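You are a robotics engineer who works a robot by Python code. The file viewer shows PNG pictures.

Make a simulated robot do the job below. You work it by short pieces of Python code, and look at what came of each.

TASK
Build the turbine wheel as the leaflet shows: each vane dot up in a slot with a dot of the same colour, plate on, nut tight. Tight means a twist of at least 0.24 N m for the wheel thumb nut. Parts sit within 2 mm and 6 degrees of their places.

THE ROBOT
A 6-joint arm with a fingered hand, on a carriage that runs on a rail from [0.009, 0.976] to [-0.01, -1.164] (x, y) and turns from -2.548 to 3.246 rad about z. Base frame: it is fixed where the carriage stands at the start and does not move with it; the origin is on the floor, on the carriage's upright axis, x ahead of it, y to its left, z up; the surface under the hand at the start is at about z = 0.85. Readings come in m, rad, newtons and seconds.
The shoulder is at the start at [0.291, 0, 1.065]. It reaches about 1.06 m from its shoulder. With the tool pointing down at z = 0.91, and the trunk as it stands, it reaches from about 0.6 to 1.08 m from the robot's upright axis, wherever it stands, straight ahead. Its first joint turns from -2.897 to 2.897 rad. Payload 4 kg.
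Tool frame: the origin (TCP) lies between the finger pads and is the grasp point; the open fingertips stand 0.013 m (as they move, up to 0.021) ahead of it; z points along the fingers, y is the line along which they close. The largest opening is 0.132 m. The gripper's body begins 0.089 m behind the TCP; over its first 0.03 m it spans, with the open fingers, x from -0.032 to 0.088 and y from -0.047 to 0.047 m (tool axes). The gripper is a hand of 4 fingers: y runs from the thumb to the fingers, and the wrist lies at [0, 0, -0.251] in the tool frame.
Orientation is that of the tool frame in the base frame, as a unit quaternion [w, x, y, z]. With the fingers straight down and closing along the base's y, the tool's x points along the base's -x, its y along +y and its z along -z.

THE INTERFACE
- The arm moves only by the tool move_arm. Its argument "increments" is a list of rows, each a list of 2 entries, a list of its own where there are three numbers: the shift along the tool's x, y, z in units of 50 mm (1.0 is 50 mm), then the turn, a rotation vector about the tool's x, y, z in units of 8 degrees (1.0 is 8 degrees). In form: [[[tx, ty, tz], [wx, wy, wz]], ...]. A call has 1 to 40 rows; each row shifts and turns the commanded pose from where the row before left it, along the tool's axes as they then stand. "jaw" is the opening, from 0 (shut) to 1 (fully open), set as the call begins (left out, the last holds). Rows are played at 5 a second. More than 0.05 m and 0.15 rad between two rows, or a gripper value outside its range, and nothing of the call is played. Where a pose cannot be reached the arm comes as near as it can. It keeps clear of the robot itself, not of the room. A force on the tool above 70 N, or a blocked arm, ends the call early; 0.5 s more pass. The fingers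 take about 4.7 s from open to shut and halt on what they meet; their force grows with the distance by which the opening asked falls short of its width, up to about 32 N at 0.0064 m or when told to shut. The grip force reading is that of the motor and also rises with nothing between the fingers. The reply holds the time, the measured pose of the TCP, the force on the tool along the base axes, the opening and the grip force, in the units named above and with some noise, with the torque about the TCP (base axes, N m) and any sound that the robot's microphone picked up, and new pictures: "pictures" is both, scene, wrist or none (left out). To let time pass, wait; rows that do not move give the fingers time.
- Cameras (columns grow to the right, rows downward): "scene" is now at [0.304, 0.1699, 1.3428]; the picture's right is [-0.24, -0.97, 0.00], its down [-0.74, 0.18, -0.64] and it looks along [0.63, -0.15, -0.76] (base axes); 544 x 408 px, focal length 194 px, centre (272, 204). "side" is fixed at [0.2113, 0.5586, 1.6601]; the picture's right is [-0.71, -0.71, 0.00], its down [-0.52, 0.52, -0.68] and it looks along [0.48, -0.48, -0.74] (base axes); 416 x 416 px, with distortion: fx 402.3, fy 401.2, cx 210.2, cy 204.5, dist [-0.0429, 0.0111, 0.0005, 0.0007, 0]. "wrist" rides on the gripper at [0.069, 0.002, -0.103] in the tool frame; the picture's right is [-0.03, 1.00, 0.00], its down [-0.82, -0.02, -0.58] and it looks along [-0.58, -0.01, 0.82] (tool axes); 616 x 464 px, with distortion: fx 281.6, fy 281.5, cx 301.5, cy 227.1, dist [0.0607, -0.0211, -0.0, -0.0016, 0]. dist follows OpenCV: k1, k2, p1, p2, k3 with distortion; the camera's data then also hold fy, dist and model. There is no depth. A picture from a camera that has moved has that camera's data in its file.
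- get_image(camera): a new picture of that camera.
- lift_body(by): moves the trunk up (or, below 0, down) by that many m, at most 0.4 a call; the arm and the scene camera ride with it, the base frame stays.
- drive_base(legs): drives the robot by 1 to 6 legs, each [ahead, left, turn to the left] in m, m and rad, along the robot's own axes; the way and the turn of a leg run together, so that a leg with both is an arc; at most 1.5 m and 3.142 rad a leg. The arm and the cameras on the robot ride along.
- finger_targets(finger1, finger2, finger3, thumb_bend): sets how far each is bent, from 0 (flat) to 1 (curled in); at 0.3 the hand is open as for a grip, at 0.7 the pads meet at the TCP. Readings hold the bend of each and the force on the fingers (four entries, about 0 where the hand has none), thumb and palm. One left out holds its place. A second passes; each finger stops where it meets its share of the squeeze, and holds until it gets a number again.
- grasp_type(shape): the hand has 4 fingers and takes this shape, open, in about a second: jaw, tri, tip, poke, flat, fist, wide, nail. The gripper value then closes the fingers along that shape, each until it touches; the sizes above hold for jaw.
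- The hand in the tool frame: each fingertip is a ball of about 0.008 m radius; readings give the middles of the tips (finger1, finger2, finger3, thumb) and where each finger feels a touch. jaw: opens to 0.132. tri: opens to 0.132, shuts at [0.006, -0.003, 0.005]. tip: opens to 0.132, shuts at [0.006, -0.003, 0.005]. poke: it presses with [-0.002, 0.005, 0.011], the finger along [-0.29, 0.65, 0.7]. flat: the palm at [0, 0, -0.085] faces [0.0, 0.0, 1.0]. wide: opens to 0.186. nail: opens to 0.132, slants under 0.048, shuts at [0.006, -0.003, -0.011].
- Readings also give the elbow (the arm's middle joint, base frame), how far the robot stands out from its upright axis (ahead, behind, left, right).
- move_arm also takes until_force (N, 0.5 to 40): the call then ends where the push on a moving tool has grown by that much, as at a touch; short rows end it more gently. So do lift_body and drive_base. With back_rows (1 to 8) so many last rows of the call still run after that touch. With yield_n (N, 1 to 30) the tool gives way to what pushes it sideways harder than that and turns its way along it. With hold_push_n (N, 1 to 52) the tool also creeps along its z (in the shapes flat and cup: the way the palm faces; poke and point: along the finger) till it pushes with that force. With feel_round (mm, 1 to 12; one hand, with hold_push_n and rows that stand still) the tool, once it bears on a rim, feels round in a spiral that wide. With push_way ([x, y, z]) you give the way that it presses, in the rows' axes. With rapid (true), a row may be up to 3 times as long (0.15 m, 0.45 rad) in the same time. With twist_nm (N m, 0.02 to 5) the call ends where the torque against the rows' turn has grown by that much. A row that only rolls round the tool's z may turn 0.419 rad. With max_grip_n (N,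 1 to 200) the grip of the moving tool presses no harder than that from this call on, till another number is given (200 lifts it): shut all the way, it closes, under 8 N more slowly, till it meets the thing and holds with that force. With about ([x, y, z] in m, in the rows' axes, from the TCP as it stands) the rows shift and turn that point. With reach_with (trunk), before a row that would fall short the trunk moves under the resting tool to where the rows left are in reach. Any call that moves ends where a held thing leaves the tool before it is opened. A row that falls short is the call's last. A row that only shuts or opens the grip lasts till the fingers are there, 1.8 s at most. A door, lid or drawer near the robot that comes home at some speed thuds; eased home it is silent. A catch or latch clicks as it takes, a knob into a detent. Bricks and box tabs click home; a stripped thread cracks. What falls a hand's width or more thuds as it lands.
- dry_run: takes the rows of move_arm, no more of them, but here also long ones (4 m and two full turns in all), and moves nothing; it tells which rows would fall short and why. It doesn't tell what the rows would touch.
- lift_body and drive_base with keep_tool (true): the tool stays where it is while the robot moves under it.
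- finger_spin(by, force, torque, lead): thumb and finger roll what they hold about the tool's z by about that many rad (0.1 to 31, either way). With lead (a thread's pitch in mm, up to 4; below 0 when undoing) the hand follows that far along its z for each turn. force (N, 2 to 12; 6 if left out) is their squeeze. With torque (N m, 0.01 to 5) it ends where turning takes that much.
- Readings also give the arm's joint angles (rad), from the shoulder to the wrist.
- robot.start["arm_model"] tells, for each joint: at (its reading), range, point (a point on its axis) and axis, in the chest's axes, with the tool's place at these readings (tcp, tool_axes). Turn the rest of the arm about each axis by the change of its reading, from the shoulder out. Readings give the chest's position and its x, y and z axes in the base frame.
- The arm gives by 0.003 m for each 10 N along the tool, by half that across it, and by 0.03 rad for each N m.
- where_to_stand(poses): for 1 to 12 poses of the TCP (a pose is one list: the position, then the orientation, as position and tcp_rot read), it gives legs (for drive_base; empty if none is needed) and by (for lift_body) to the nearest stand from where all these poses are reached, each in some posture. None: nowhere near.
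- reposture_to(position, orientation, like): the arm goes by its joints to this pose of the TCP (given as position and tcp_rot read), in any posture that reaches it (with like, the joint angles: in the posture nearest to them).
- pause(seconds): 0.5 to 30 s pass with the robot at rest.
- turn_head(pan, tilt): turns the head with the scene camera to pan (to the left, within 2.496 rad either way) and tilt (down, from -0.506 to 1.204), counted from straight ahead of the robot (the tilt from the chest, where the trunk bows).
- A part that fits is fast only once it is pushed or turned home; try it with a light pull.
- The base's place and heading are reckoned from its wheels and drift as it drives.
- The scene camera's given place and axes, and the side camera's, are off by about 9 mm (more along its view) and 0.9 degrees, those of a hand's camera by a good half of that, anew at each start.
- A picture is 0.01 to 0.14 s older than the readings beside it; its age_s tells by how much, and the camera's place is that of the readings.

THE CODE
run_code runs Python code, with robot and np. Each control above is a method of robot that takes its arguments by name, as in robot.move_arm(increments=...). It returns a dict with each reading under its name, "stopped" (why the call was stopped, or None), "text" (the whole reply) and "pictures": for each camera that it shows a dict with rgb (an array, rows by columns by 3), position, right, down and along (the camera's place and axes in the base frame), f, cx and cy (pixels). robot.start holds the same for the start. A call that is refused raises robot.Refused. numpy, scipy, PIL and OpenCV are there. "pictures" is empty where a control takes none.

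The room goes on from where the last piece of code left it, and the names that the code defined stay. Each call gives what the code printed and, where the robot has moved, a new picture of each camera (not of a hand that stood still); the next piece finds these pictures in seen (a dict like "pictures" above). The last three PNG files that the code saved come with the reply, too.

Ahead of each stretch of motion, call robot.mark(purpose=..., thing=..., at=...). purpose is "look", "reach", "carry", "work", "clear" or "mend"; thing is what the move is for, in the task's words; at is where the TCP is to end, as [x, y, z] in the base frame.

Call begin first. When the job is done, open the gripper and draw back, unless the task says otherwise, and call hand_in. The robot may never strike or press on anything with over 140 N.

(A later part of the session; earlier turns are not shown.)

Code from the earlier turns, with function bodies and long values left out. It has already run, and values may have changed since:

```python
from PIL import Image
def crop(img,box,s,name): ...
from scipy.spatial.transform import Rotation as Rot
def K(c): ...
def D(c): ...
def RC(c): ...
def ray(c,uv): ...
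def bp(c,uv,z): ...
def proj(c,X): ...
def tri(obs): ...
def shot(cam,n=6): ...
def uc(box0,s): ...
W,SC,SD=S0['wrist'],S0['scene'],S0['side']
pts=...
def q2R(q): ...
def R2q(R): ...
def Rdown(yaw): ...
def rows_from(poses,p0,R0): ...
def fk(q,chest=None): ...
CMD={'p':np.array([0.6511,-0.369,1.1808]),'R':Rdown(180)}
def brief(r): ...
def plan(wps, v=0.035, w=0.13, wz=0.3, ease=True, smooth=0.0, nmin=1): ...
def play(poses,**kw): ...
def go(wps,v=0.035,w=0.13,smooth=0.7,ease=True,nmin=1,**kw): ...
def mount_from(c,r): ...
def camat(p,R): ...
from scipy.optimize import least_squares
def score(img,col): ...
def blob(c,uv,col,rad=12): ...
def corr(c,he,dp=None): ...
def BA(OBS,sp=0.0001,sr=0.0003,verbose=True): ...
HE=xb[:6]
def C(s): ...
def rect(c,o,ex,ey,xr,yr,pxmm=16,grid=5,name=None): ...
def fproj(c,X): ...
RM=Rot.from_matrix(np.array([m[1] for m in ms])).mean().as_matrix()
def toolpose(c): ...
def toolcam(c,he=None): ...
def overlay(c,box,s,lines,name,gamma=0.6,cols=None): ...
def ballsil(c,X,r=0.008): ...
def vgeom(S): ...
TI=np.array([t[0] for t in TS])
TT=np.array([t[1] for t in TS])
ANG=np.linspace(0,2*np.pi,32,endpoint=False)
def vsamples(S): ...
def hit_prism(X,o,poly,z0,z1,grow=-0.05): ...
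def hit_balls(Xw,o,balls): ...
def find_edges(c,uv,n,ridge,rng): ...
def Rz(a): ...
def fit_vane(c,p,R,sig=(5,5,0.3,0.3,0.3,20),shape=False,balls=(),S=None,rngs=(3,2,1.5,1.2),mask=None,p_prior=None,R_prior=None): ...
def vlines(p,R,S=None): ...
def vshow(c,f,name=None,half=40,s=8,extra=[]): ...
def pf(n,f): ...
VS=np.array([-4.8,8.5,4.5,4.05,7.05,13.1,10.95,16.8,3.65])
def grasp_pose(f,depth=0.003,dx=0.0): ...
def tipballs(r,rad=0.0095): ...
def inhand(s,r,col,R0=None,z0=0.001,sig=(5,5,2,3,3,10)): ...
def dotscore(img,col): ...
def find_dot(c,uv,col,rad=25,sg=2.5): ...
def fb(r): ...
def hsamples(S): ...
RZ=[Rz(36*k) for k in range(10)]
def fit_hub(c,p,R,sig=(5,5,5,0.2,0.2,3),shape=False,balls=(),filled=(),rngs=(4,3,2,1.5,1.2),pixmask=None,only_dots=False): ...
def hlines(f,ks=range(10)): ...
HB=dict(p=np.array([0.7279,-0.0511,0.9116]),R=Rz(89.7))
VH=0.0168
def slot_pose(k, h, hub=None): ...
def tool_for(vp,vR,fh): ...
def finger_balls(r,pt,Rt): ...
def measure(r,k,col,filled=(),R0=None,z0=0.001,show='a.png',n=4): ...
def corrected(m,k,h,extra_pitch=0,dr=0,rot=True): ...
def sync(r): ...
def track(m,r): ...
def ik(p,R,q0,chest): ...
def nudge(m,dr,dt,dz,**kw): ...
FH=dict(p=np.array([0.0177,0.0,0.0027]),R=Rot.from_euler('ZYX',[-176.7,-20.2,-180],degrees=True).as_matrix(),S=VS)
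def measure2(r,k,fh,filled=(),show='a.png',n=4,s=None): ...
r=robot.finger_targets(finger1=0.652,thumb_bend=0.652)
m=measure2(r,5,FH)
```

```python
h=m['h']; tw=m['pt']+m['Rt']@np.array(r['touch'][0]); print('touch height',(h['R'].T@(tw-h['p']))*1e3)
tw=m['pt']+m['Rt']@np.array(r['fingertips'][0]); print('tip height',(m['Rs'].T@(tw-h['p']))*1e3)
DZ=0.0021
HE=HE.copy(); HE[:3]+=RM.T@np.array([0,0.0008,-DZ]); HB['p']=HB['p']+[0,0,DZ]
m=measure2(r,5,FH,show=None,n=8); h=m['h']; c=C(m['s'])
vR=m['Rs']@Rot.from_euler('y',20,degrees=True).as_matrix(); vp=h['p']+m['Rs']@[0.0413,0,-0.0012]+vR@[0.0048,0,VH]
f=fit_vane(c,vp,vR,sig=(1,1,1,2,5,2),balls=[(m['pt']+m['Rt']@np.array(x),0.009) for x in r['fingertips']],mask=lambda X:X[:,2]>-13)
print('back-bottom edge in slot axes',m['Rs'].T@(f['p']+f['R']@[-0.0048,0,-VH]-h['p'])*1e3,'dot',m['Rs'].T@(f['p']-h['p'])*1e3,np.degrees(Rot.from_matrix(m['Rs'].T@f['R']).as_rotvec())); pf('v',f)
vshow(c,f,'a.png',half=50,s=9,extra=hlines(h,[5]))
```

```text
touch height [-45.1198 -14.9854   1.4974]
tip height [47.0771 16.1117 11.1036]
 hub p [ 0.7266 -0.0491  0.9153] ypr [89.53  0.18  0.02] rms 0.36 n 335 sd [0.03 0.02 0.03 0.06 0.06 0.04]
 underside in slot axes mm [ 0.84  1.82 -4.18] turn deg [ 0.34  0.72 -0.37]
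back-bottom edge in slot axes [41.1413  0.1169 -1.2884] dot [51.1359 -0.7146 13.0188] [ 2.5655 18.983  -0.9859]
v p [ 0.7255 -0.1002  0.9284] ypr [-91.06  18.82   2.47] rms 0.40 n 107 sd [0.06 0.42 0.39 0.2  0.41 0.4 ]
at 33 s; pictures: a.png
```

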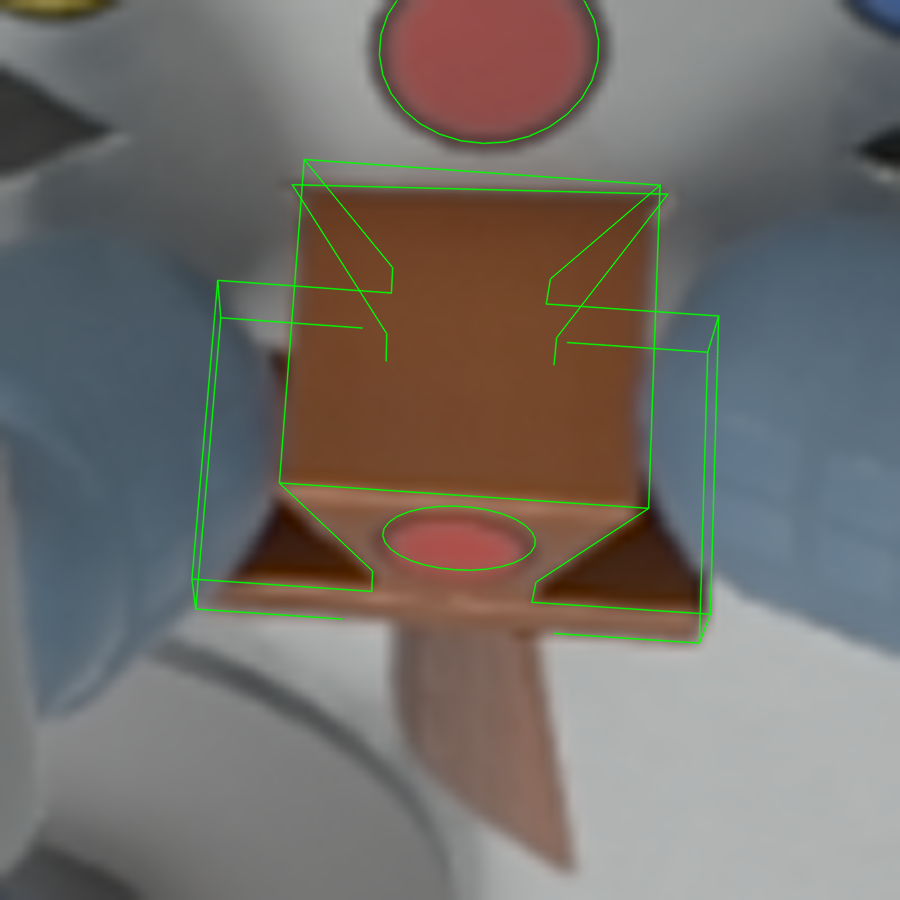

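```python
TIP=np.array([0.018,0,0.0055])
ball=f['p']+f['R']@[-0.0003,0,-0.0017]; d=ball-(m['pt']+m['Rt']@TIP); print(m['Rs'].T@d*1e3)
d=d+[0,0,0.001]   # the arm is sprung up by the touch at present
robot.mark(purpose='mend',thing='first red-dot vane',at=list(map(float,CMD['p']+d)))
r=play([(CMD['p'],CMD['R']),(CMD['p']+d*[0,0,.5],CMD['R']),(CMD['p']+d*[.5,.5,1],CMD['R']),(CMD['p']+d,CMD['R'])],jaw=0.175); fb(r); print(r['shape'],r['fingertips'])
def look_slot(r,k,f0,filled=(),show='a.png',n=4,sig=(2,2,2,2,8,2),rngs=(4,3,2,1.5,1.2)):
    s=shot('wrist',n); c=C(s); pt,Rt=toolpose(s); balls=finger_balls(r,pt,Rt)
    h=fit_hub(c,HB['p'].copy(),HB['R'],sig=(3,3,3,0.15,0.15,0.3),balls=balls,filled=tuple(filled)+(k,),rngs=(6,4,3,2,1.5,1.2)); Rs=h['R']@RZ[k]
    vp=h['p']+Rs@f0[0]; vR=Rs@f0[1]
    f=fit_vane(c,vp,vR,sig=sig,balls=[(pt+Rt@np.array(x),0.009) for x in r['fingertips']],mask=lambda X:((X*1e-3)@f0[1].T+f0[0])[:,2]>0.0015,rngs=rngs)
    fs=(Rs.T@(f['p']-h['p']),Rs.T@f['R']); ft=np.array(r['fingertips'])
    pf(' hub',h); print(' dot',np.round(fs[0]*1e3,2),'back-bottom',np.round((fs[0]+fs[1]@[-0.0048,0,-VH])*1e3,2),'turn',np.round(np.degrees(Rot.from_matrix(fs[1]).as_rotvec()),1),'rms %.2f'%f['rms'],'tips',np.round(Rs.T@(pt+Rt@ft[0]-h['p'])*1e3,1),np.round(Rs.T@(pt+Rt@ft[3]-h['p'])*1e3,1))
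    if show:
        u=fproj(c,vp).astype(int); box=(u[0]-45,u[1]-65,u[0]+45,u[1]+35)
        Image.fromarray(np.hstack([overlay(c,box,8,hlines(h,[k-1,k,k+1])+vlines(f['p'],f['R']),None,cols=[(0,255,255)]*6+[(0,255,0)]*99),overlay(c,box,8,[],None)])).save(show)
    return dict(s=s,h=h,Rs=Rs,f=f,fs=fs,pt=pt,Rt=Rt,tip=Rs.T@(pt+Rt@TIP-h['p']))
m=look_slot(r,5,(m['Rs'].T@(f['p']-h['p']),m['Rs'].T@f['R']))
```

```text
[ 2.3508 -2.3453  1.6322]
t 34.5 pos [0.727, -0.113, 0.9366] err mm [-0.5 -0.4  0.4] rot err [ 0.03  0.25 -0.15] F [0.0, 0.1, 1.0] T [0.02, -0.02, 0.03] open 0.0228 grip 0.0 ff [0.0, 0.0, 0.0, 0.1, 0.0, 0.0] q [0.065, 0.347, 0.0, 2.152, -0.546, 0.7, 0.325] STOP: None
   extra {"joints allow a turn about the tool's z of": [2.618, -3.316]}
  bend [0.62, 0.63, 0.63, 0.63] ff [0.0, 0.0, 0.0, 0.1, 0.0, 0.0] tips [0.0175, 0.0207, 0.006] [0.0183, -0.0202, 0.0049] touch None open 0.0228 None
tip [[0.0175, 0.0207, 0.006], [-0.0178, 0.0199, 0.0051], [-0.018, -0.019, 0.0048], [0.0183, -0.0202, 0.0049]]
 hub p [ 0.7275 -0.049   0.9142] ypr [89.52  0.19  0.11] rms 0.33 n 336 sd [0.03 0.02 0.03 0.06 0.06 0.04]
 dot [52.45 -0.84 11.77] back-bottom [42.48  0.23 -2.54] turn [ 4.2 18.8  0.6] rms 0.38 tips [49.  19.5 10.7] [ 49.9 -21.4  12.1]
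at 35 s; pictures: scene, wrist, side, a.png
```

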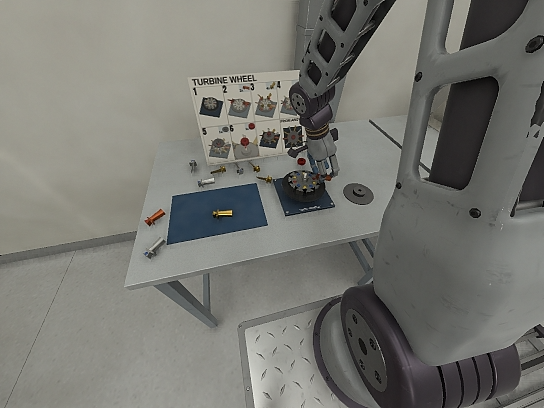

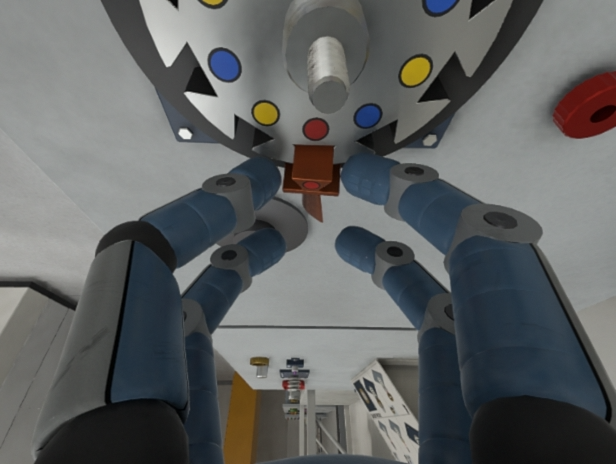

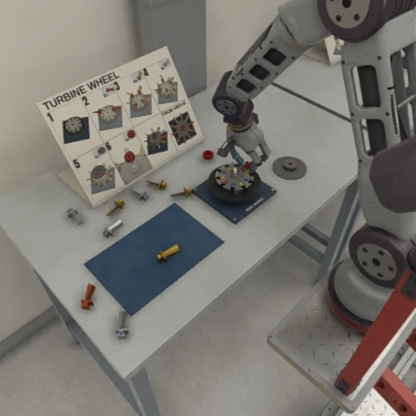

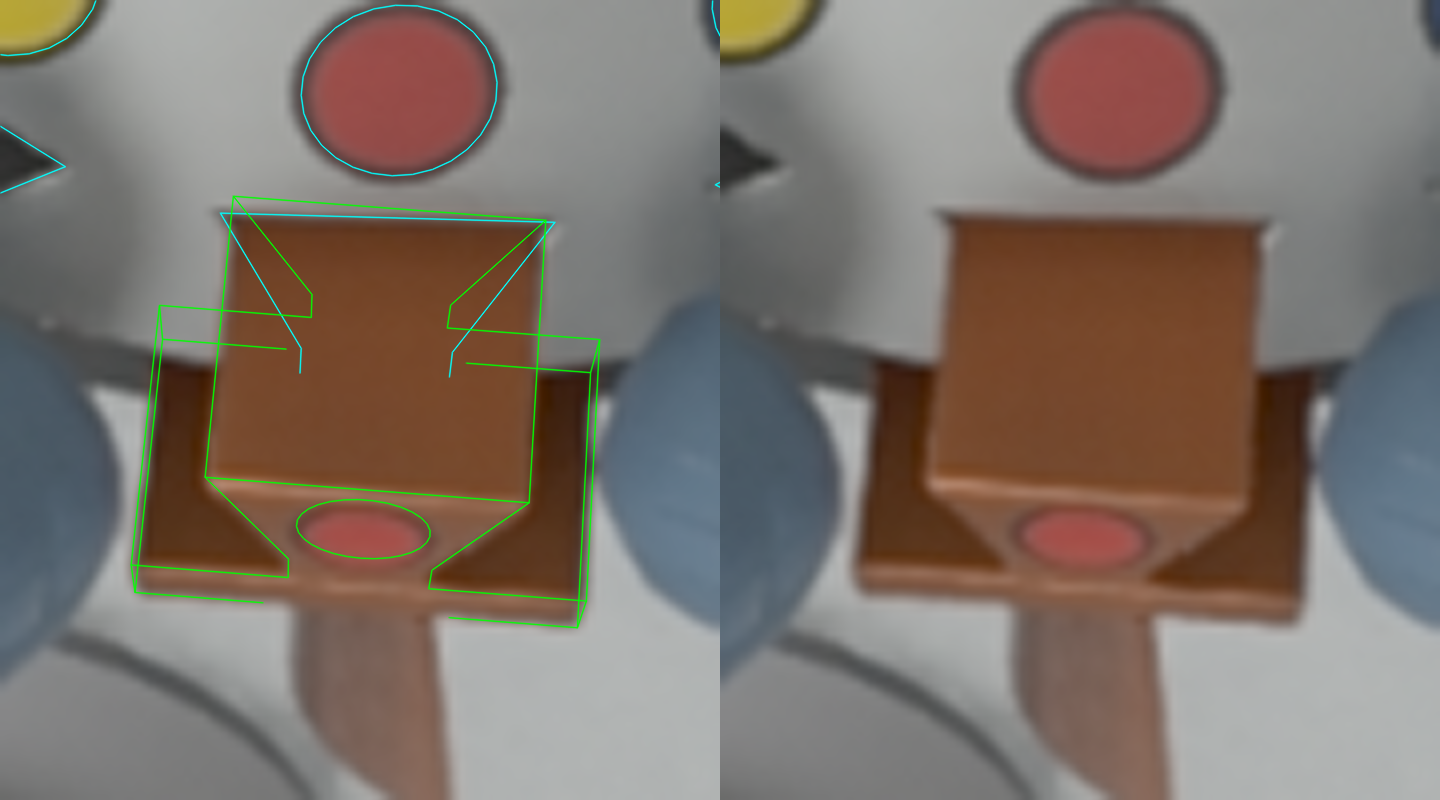

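```python
p1=CMD['p']+m['Rs']@[0.001,0,0]
r=play([(p1,CMD['R'])]*6,jaw=0.065,max_grip_n=10); fb(r); print(r['shape'],r['fingertips'])
m=look_slot(r,5,m['fs'])
```

```text
t 36.5 pos [0.7274, -0.1133, 0.9362] err mm [-0.1  0.3 -0. ] rot err [ 0.03  0.25 -0.15] F [-1.1, 0.4, 0.7] T [-0.01, 0.0, -0.02] open 0.0119 grip 4.1 ff [4.8, 0.0, 0.1, 0.0, 4.7, 0.0] q [0.065, 0.347, 0.0, 2.152, -0.548, 0.7, 0.326] STOP: None
   extra {'mean force': [0.05, -0.51, -0.08], 'touch': [[0.02, 0.0092, 0.0053], None, None, [0.0203, -0.0075, 0.0034]], "joints allow a turn about the tool's z of": [2.618, -3.316]}
  bend [0.66, 0.71, 0.71, 0.67] ff [4.8, 0.0, 0.1, 0.0, 4.7, 0.0] tips [0.0173, 0.0149, 0.0053] [0.019, -0.0122, 0.0045] touch [[0.02, 0.0092, 0.0053], None, None, [0.0203, -0.0075, 0.0034]] open 0.0119 None
tip [[0.0173, 0.0149, 0.0053], [-0.0186, 0.0067, 0.0018], [-0.0172, -0.0074, 0.0018], [0.019, -0.0122, 0.0045]]
 hub p [ 0.7275 -0.0489  0.9142] ypr [89.52  0.26  0.14] rms 0.34 n 331 sd [0.03 0.02 0.03 0.06 0.07 0.04]
 dot [53.09 -0.52 11.61] back-bottom [42.68  0.18 -2.41] turn [ 3.  20.6  0.9] rms 0.34 tips [49.7 14.  11.2] [ 49.1 -13.1  11.8]
at 37 s; pictures: scene, wrist, side, a.png
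```

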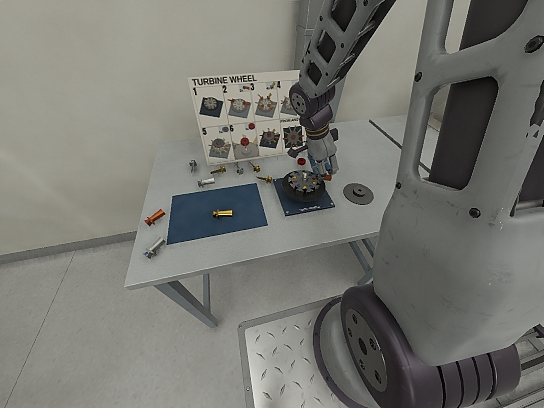

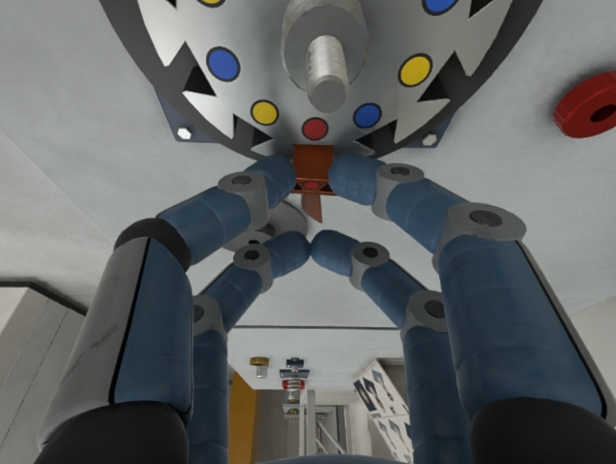

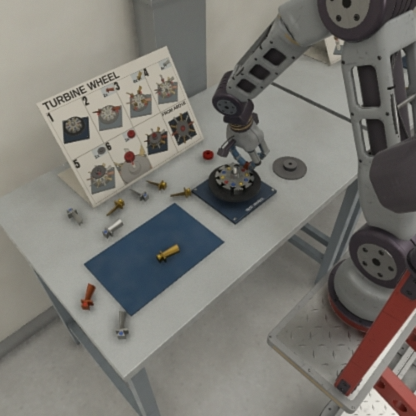

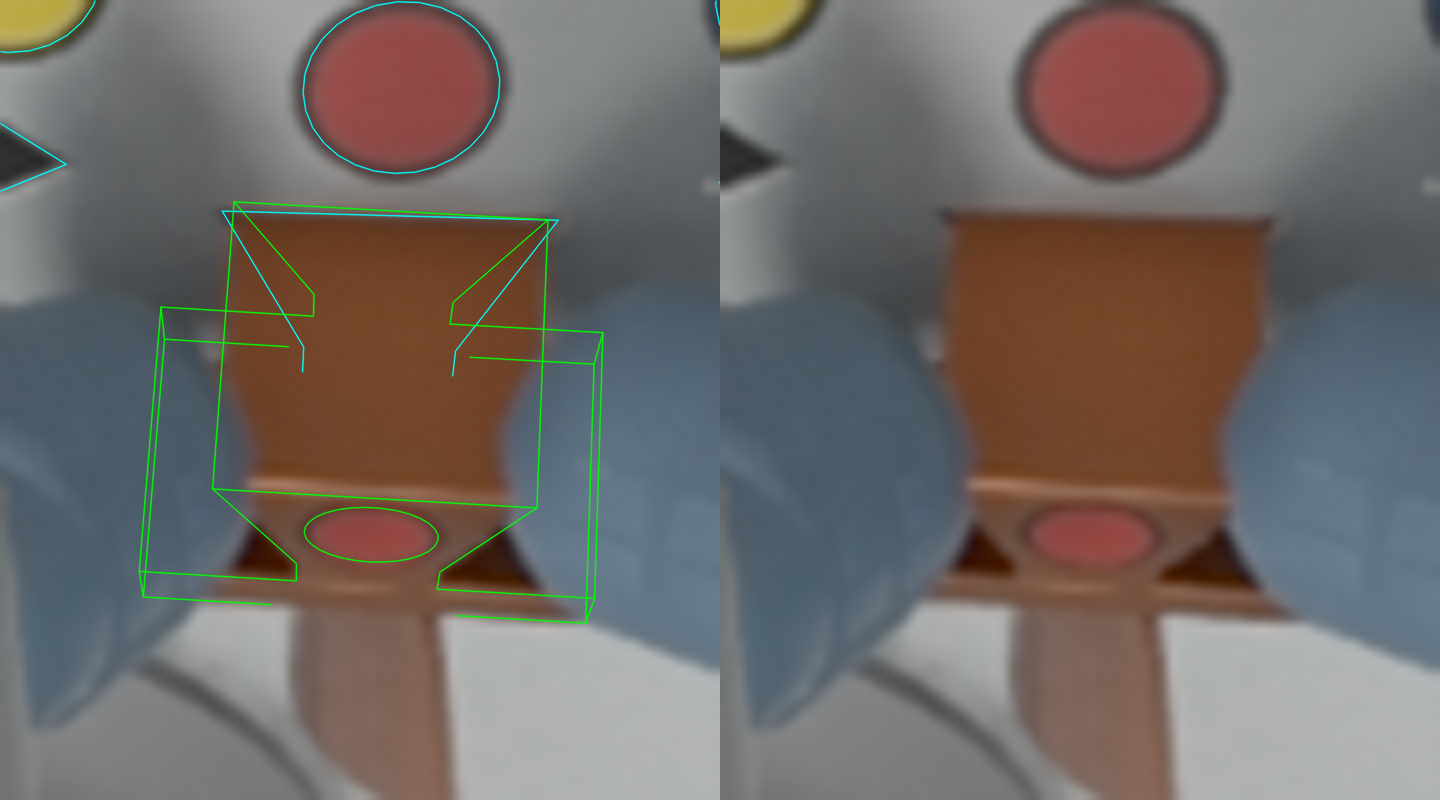

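```python
r=nudge(m,-4.8,0,-0.8,v=0.0012,until_force=6); fb(r)
m=look_slot(r,5,(np.array([0.0465,0,0.0125]),Rot.from_euler('y',3,degrees=True).as_matrix()),rngs=(6,4,3,2,1.5,1.2))
```

```text
t 38.0 pos [0.7282, -0.1095, 0.9355] err mm [ 0.6 -0.7  0.1] rot err [ 0.03  0.25 -0.15] F [1.6, -1.9, 0.5] T [-0.08, -0.01, -0.02] open 0.0106 grip 8.6 ff [6.9, 0.1, 0.1, 0.0, 6.0, 0.1] q [0.058, 0.349, 0.0, 2.155, -0.55, 0.698, 0.337] STOP: None
   extra {'touch': [[0.0194, 0.01, 0.0045], None, None, [0.0196, -0.0073, 0.0037]], "joints allow a turn about the tool's z of": [2.618, -3.316]}
  bend [0.66, 0.71, 0.71, 0.67] ff [6.9, 0.1, 0.1, 0.0, 6.0, 0.1] tips [0.0173, 0.0149, 0.0053] [0.019, -0.0122, 0.0045] touch [[0.0194, 0.01, 0.0045], None, None, [0.0196, -0.0073, 0.0037]] open 0.0106 None
 hub p [ 0.7271 -0.0496  0.916 ] ypr [89.54  0.18  0.01] rms 0.38 n 353 sd [0.03 0.02 0.03 0.06 0.06 0.04]
 dot [47.98 -0.96 12.76] back-bottom [40.7  -0.22 -3.1 ] turn [ 2.3  8.7 -0.7] rms 0.35 tips [46.4 13.6 10. ] [ 45.8 -13.6  10.7]
at 38 s; pictures: scene, wrist, side, a.png
```

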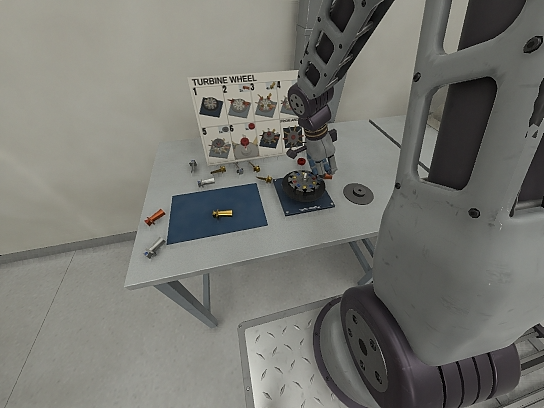

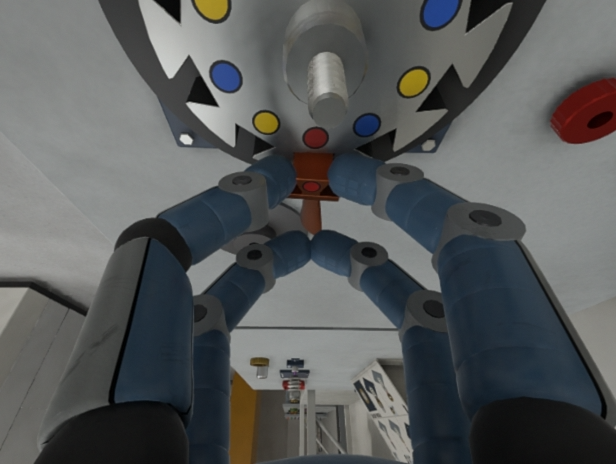

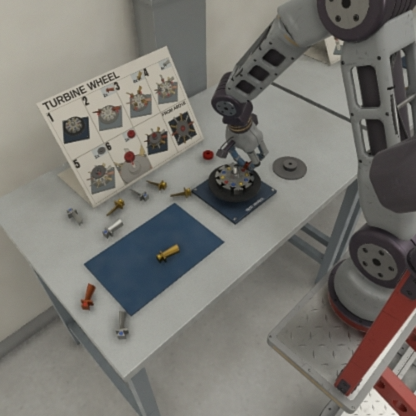

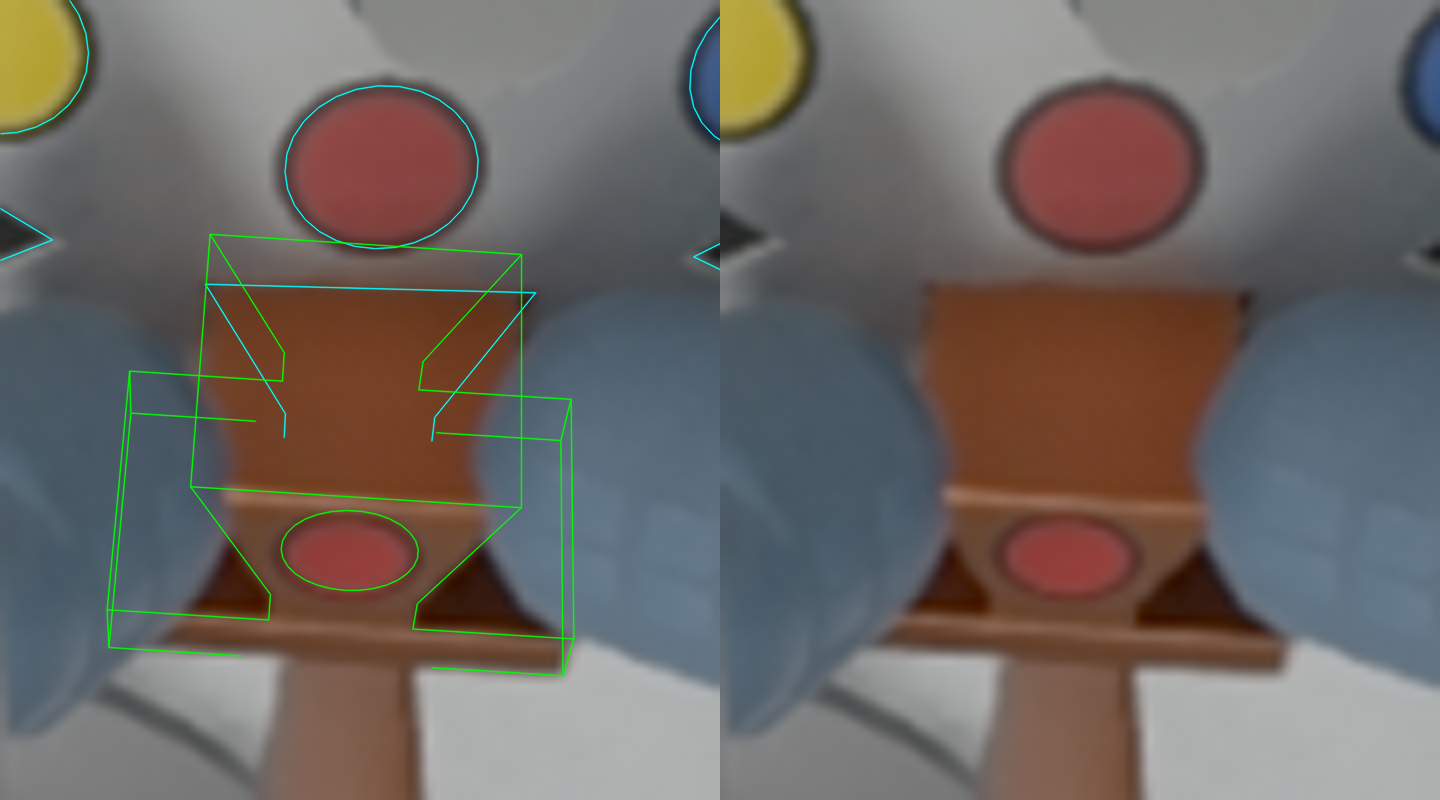

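```python
r=nudge(m,-1.8,0.5,-1.3,v=0.0012); fb(r)
m=look_slot(r,5,(np.array([0.0465,0,0.012]),Rot.from_euler('y',3,degrees=True).as_matrix()),rngs=(6,4,3,2,1.5,1.2),show='b.png')
if m['fs'][0][2]<0.0138:
    r=play([(CMD['p'],CMD['R'])]*3,jaw=0.16); fb(r)
    m=look_slot(r,5,m['fs'],rngs=(6,4,3,2,1.5,1.2))
```

```text
t 38.9 pos [0.7293, -0.1076, 0.9355] err mm [ 1.2 -0.6  1.4] rot err [-0.14  0.23 -0.23] F [0.2, -2.3, 0.1] T [-0.04, 0.03, -0.01] open 0.0095 grip 6.8 ff [9.1, 0.0, 0.0, 0.1, 8.9, 0.0] q [0.052, 0.351, 0.0, 2.154, -0.552, 0.7, 0.342] STOP: None
   extra {'touch': [[0.0189, 0.0088, 0.0053], None, None, [0.0201, -0.0086, 0.0037]], "joints allow a turn about the tool's z of": [2.618, -3.316]}
  bend [0.66, 0.71, 0.72, 0.67] ff [9.1, 0.0, 0.0, 0.1, 8.9, 0.0] tips [0.0173, 0.0149, 0.0053] [0.0177, -0.0128, 0.0048] touch [[0.0189, 0.0088, 0.0053], None, None, [0.0201, -0.0086, 0.0037]] open 0.0095 None
 hub p [ 0.7281 -0.0499  0.9147] ypr [89.8  -0.09 -0.22] rms 0.39 n 355 sd [0.02 0.02 0.03 0.05 0.06 0.04]
 dot [47.18 -0.92 11.74] back-bottom [41.94 -0.13 -4.92] turn [ 2.6  1.5 -0.4] rms 0.25 tips [44.5 13.9  9.5] [ 45.2 -13.7  10.4]
t 40.8 pos [0.7294, -0.1065, 0.9346] err mm [1.3 0.5 0.5] rot err [0.1  0.05 0.13] F [0.3, 0.4, 0.5] T [0.02, 0.0, -0.01] open 0.0199 grip 0.1 ff [1.1, 0.0, 0.0, 0.1, 0.0, 0.0] q [0.052, 0.351, 0.0, 2.154, -0.548, 0.698, 0.34] STOP: None
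   extra {'mean force': [0.01, -0.6, 0.61], 'touch': [[0.0231, 0.018, 0.0149], None, None, None], "joints allow a turn about the tool's z of": [2.618, -3.316]}
  bend [0.64, 0.65, 0.64, 0.64] ff [1.1, 0.0, 0.0, 0.1, 0.0, 0.0] tips [0.0172, 0.0187, 0.0053] [0.0184, -0.019, 0.0053] touch [[0.0231, 0.018, 0.0149], None, None, None] open 0.0199 None
 hub p [ 0.7281 -0.0498  0.9148] ypr [89.84 -0.08 -0.18] rms 0.40 n 362 sd [0.02 0.02 0.03 0.05 0.06 0.04]
 dot [49.66 -0.32  8.78] back-bottom [41.87  0.27 -6.85] turn [ 2.  10.5 -0.2] rms 0.33 tips [43.4 18.1  9.7] [ 43.9 -19.6  10.1]
at 41 s; pictures: scene, wrist, side, b.png, a.png
```

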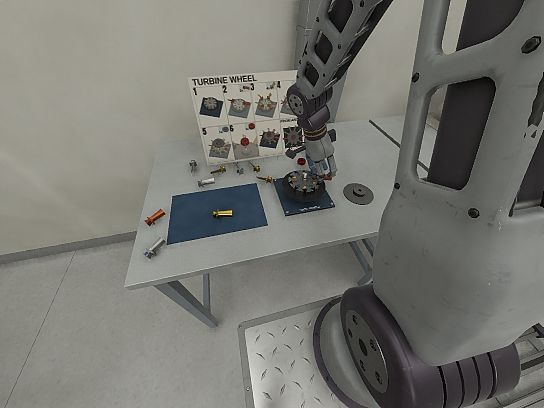

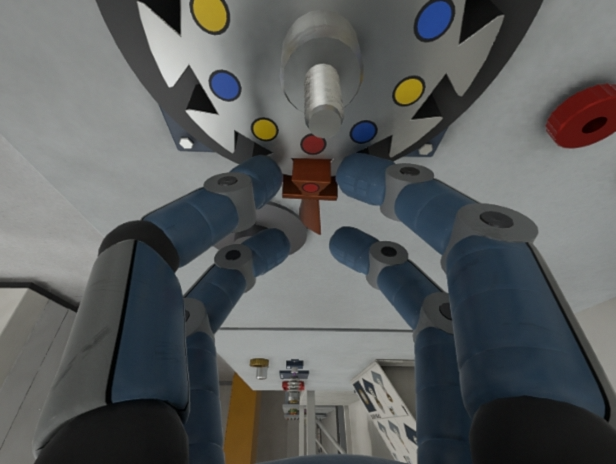

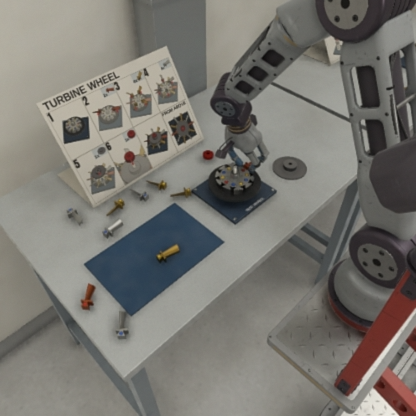

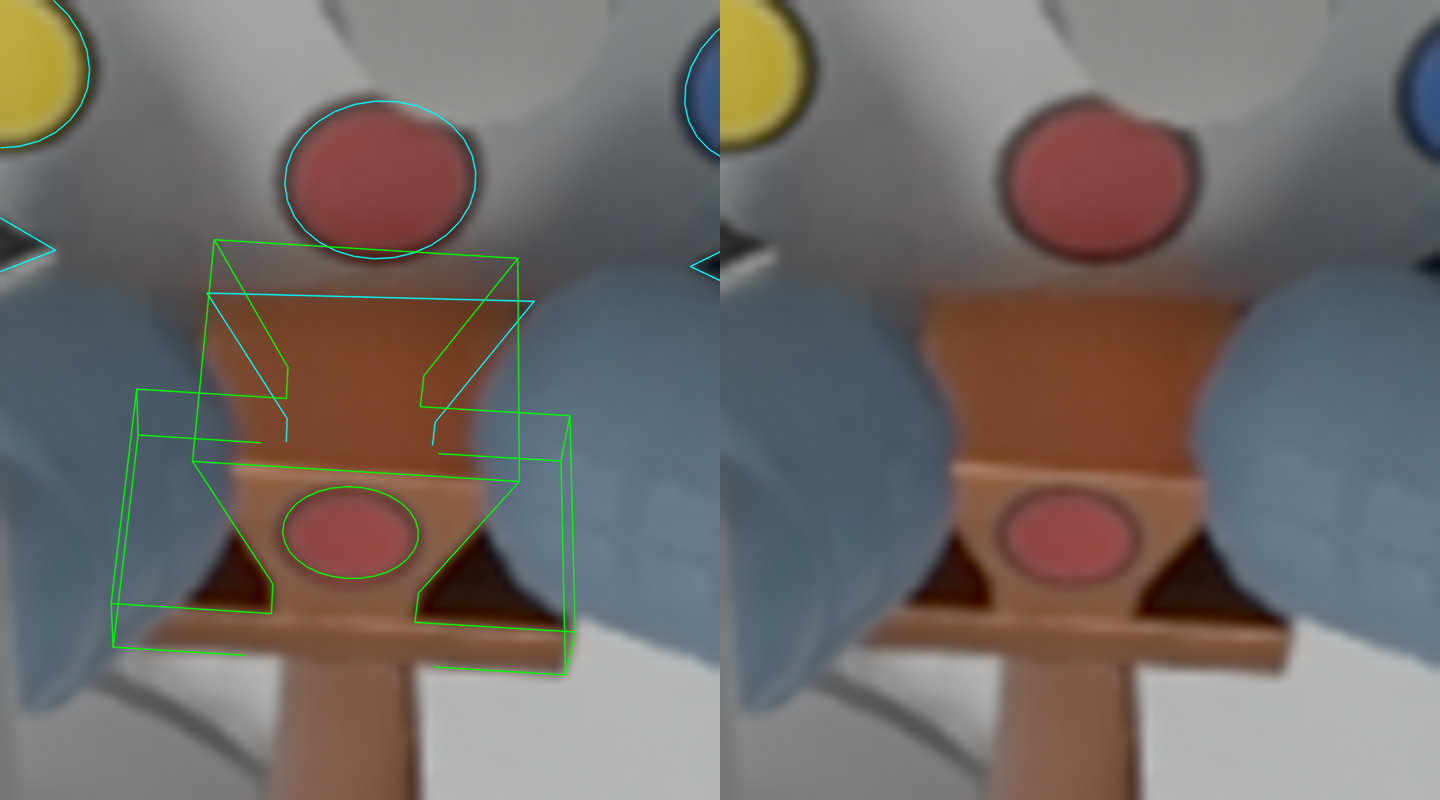

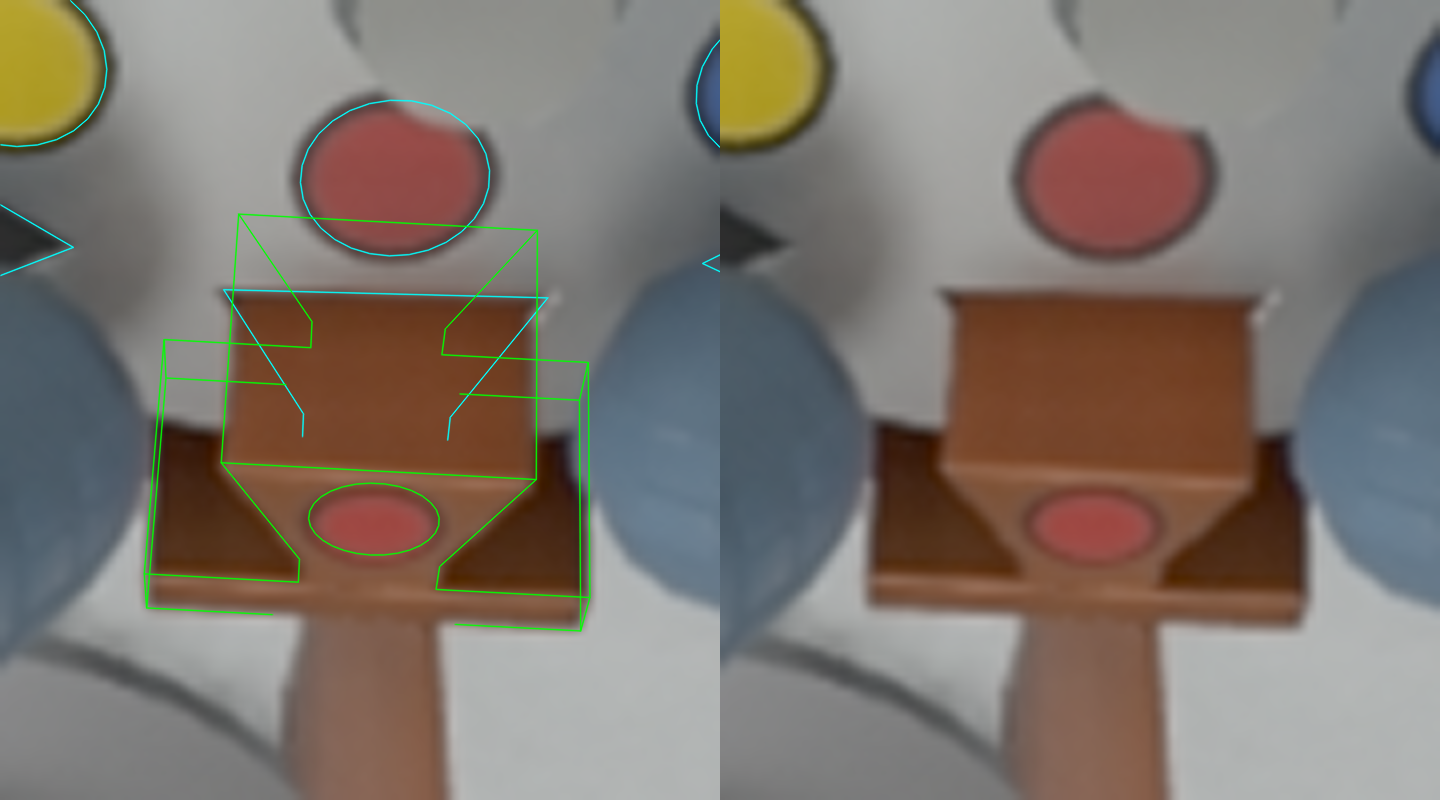

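```python
def tipgoal(m,r_,t_,h_): return CMD['p']+m['Rs']@(np.array([r_,t_,h_])*1e-3-m['tip'])
pa=tipgoal(m,48.5,-0.5,22.5); pb=tipgoal(m,45.5,0,8.5)
robot.mark(purpose='work',thing='first red-dot vane',at=list(map(float,pb)))
r=go([(pa,CMD['R'])],v=0.007,ease=False)
poses=[(pa,CMD['R'])]*3+[(pa+(pb-pa)*t,CMD['R']) for t in np.linspace(0,1,9)[1:]]
r=play(poses,jaw=0.0,until_force=7); fb(r)
m=look_slot(r,5,(np.array([0.0465,0,0.001]),np.eye(3)),rngs=(3,2,1.5,1.2))
```

```text
t 41.6 pos [0.7276, -0.1127, 0.9488] err mm [-0.5 -0.7  1.8] rot err [0.19 0.12 0.04] F [-0.7, -0.3, 0.0] T [0.03, -0.02, -0.01] open 0.021 grip 0.1 ff [0.1, 0.0, 0.0, 0.0, 0.0, 0.1] q [0.065, 0.326, 0.0, 2.143, -0.529, 0.726, 0.302] STOP: None
   extra {"joints allow a turn about the tool's z of": [2.618, -3.316]}
t 45.1 pos [0.7286, -0.1086, 0.9334] err mm [-0.   0.4  0.4] rot err [-0.06  0.15 -0.21] F [-0.3, 0.0, 1.2] T [0.02, -0.03, -0.02] open 0.0002 grip 3.0 ff [0.0, 0.0, 0.0, 0.0, 0.1, 0.0] q [0.058, 0.354, 0.0, 2.152, -0.55, 0.696, 0.337] STOP: None
   extra {"joints allow a turn about the tool's z of": [2.618, -3.316]}
  bend [0.71, 0.71, 0.71, 0.69] ff [0.0, 0.0, 0.0, 0.0, 0.1, 0.0] tips [0.018, 0.0057, 0.0044] [0.0174, -0.0073, 0.0038] touch None open 0.0002 None
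code14:63: RuntimeWarning: invalid value encountered in scalar divide
  return dict(p=p,R=R,S=S,rms=np.sqrt((wt*e*e).sum()/wt.sum()),n=wt.sum(),sd=sd_[:6],ypr=Rot.from_matrix(R).as_euler('ZYX',degrees=True))
 hub p [ 0.7278 -0.0499  0.915 ] ypr [89.53  0.17  0.23] rms 0.39 n 355 sd [0.03 0.02 0.03 0.05 0.06 0.04]
 dot [46.5  0.   1. ] back-bottom [ 41.7   0.  -15.8] turn [0. 0. 0.] rms nan tips [45.5  5.9  9.4] [46.5 -7.  10.3]
at 45 s; pictures: scene, wrist, side, a.png
```

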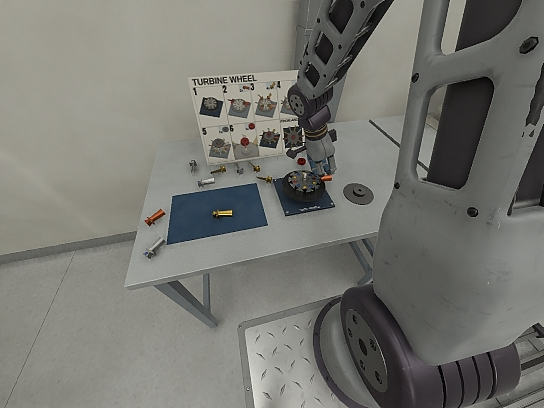

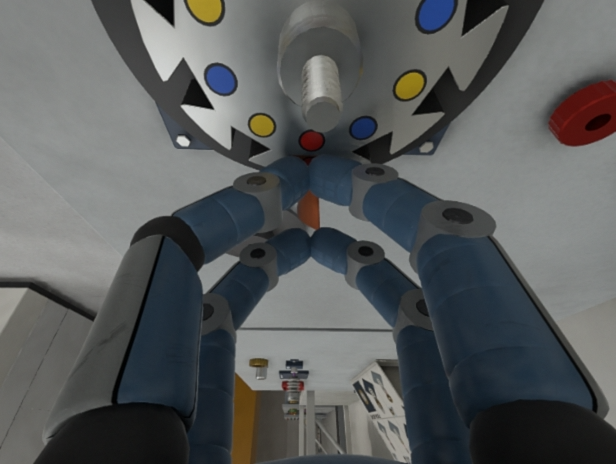

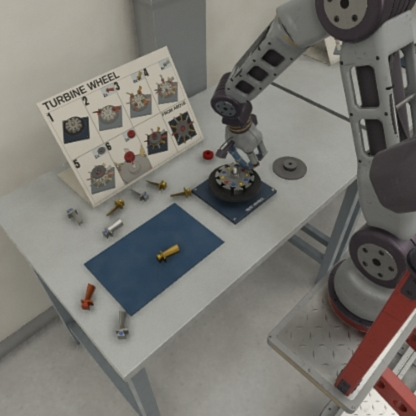

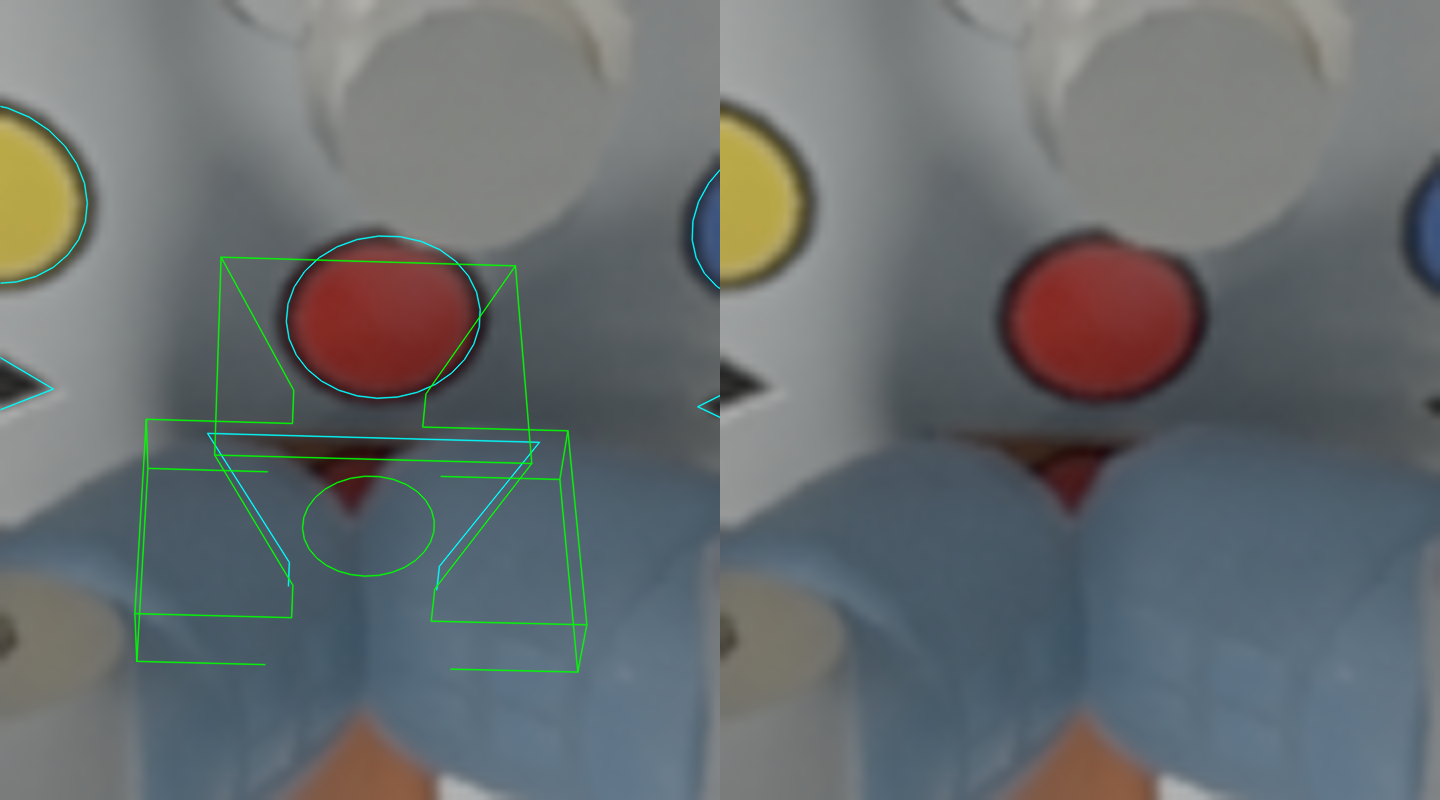

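```python
ZT=0.8497+DZ; ZM=0.8515+DZ
def vsamples(S):
    pcs,E=vgeom(S); X=E[TI,0]+(E[TI,1]-E[TI,0])*TT[:,None]; T=E[TI,1]-E[TI,0]; T/=np.linalg.norm(T,axis=1)[:,None]
    X=np.r_[X,np.c_[S[8]*np.cos(ANG),S[8]*np.sin(ANG),0*ANG+0.43]]; T=np.r_[T,np.c_[-np.sin(ANG),np.cos(ANG),0*ANG]]
    return X,T,np.r_[np.zeros(len(TI),bool),np.ones(len(ANG),bool)]
def vlines(p,R,S=None):
    S=VS if S is None else S
    L=[p+e@R.T*1e-3 for e in vgeom(S)[1]]; a=np.linspace(0,2*np.pi,30); L.append(p+np.c_[S[8]*np.cos(a),S[8]*np.sin(a),0*a+.43]@R.T*1e-3); return L
HE[:3]-=RM.T@np.array([0,0.0008,0]); TIP=np.array([0.018,-0.0008,0.0052])   # keep the bundle-adjusted camera; put the small side offset into the tip point
for s_,uv in [('w4',(310,152)),('w3',(317,140))]:
    c=C(s_); f=fit_vane(c,bp(c,uv,ZM+0.0165),Rz(243.5),sig=(5,5,0.05,.05,.05,20),shape=True); pf(s_,f); print(f['S'])
known={'plate hole':(0.6805,-0.2438,0.8669),'screw near right':(0.6509,-0.1272,0.861),'screw near left':(0.6518,0.0261,0.861),'screw far left':(0.8049,0.0251,0.861),'mat far right':(0.8138,0.0948,0.8514),'mat near right':(0.6235,0.0959,0.8516),'Y4 dot':(0.8129,0.0437,0.8664),'R1 dot':(0.7706,0.2069,0.868),'Y1 dot':(0.6913,0.2482,0.868),'B4 dot':(0.8827,0.1423,0.8664)}
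known={k:np.array(v)+[0,0,DZ] for k,v in known.items()}
for n,k in [('red L',0),('red R',5),('yel near',2)]: known[n]=HB['p']+HB['R']@RZ[k]@[0.0332,0,0]
FIX={}
for nm,cam in [('scene',SC),('side',SD)]:
    ob=[(known[k],[uv for c_,uv in pts[k] if c_ is cam][0]) for k in known]
    so=least_squares(lambda x:np.r_[np.ravel([(fproj(corr(cam,x),X)-uv)/0.4 for X,uv in ob]),x[:3]/0.009,x[3:]/0.016],np.zeros(6),x_scale=1e-3); FIX[nm]=so.x; print(nm,so.x,2*so.cost)
SCc,SDc=corr(SC,FIX['scene']),corr(SD,FIX['side'])
for k,o in pts.items():
    if k not in known: print(k,*tri([({id(SC):SCc,id(SD):SDc}[id(c_)],uv) for c_,uv in o if c_ is not W]))
i1=rect(SDc,(0.8,0.25,ZT+0.0165),(0,-1,0),(1,0,0),(-230,230),(-220,200),2.5,50,'a.png')
i2=rect(SCc,(0.8,0.25,ZT+0.0165),(0,-1,0),(1,0,0),(-230,230),(-220,200),2.5,50,'b.png')
```

```text
w4 p [0.7715 0.2073 0.8701] ypr [-116.38    0.      0.01] rms 0.15 n 199 sd [0.03 0.05 0.05 0.05 0.05 0.12]
[-4.714   8.5126  4.7104  4.0361  7.3038 13.1437 11.0555 17.4088  3.6406]
w3 p [0.7703 0.2072 0.8701] ypr [-116.52   -0.     -0.  ] rms 0.19 n 229 sd [0.03 0.05 0.05 0.05 0.05 0.13]
[-4.6295  8.6077  4.5684  4.0968  7.1457 13.1937 11.1487 17.4084  3.6357]
scene [ 0.003   0.0087 -0.006   0.0116  0.0126 -0.0047] 9.801709923069243
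side [ 0.0084  0.0097 -0.0002  0.0107 -0.0062 -0.0006] 10.621247270482531
stud top [ 0.7273 -0.0513  0.9453] [array([ 0.4, -0.9]), array([-0. ,  1.1])]
mat near left [0.6253 0.3858 0.8517] [array([-0. ,  0.3]), array([-0.2, -0.3])]
mat far left [0.8135 0.386  0.8542] [array([-0. ,  0.3]), array([-0.1, -0.3])]
nut [ 0.8845 -0.1029  0.8728] [array([ 0., -0.]), array([-0.,  0.])]
leaflet bl [0.9555 0.2629 0.8563] [array([-0. ,  0.1]), array([-0. , -0.2])]
leaflet br [ 0.9606 -0.157   0.8561] [array([-0.2,  0.3]), array([ 0.1, -0.4])]
leaflet tl [1.1069 0.2655 1.1183] [array([-0.1,  0.3]), array([ 0.1, -0.5])]
leaflet tr [ 1.1109 -0.1562  1.119 ] [array([-0.,  0.]), array([ 0., -0.])]
R1 tip [0.7484 0.1579 0.8661] [array([-0.1,  0.5]), array([-0.1, -0.6])]
R2 dot [0.7112 0.4452 0.8658] [array([-0. ,  0.3]), array([-0.1, -0.4])]
R2 tip [0.7466 0.4056 0.8588] [array([ 0. , -0.1]), array([0. , 0.1])]
Y1 tip [0.6844 0.1948 0.865 ] [array([-0. ,  0.1]), array([-0.1, -0.2])]
B1 dot [0.5989 0.4291 0.8678] [array([-0.,  0.]), array([-0., -0.])]
B1 tip [0.6414 0.3955 0.8581] [array([ 0. , -0.2]), array([0.1, 0.3])]
B2 dot [0.8507 0.295  0.866 ] [array([-0. ,  0.1]), array([-0. , -0.2])]
B2 tip [0.8563 0.2421 0.86  ] [array([-0. ,  0.1]), array([-0. , -0.1])]
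B3 dot [0.9814 0.3198 0.8677] [array([-0.1,  0.2]), array([-0. , -0.3])]
Y2 dot [0.9083 0.2031 0.8701] [array([-0. ,  0.1]), array([-0. , -0.2])]
Y3 dot [0.8803 0.0764 0.8686] [array([ 0. , -0.1]), array([0. , 0.2])]
at 45 s; pictures: a.png, b.png
```

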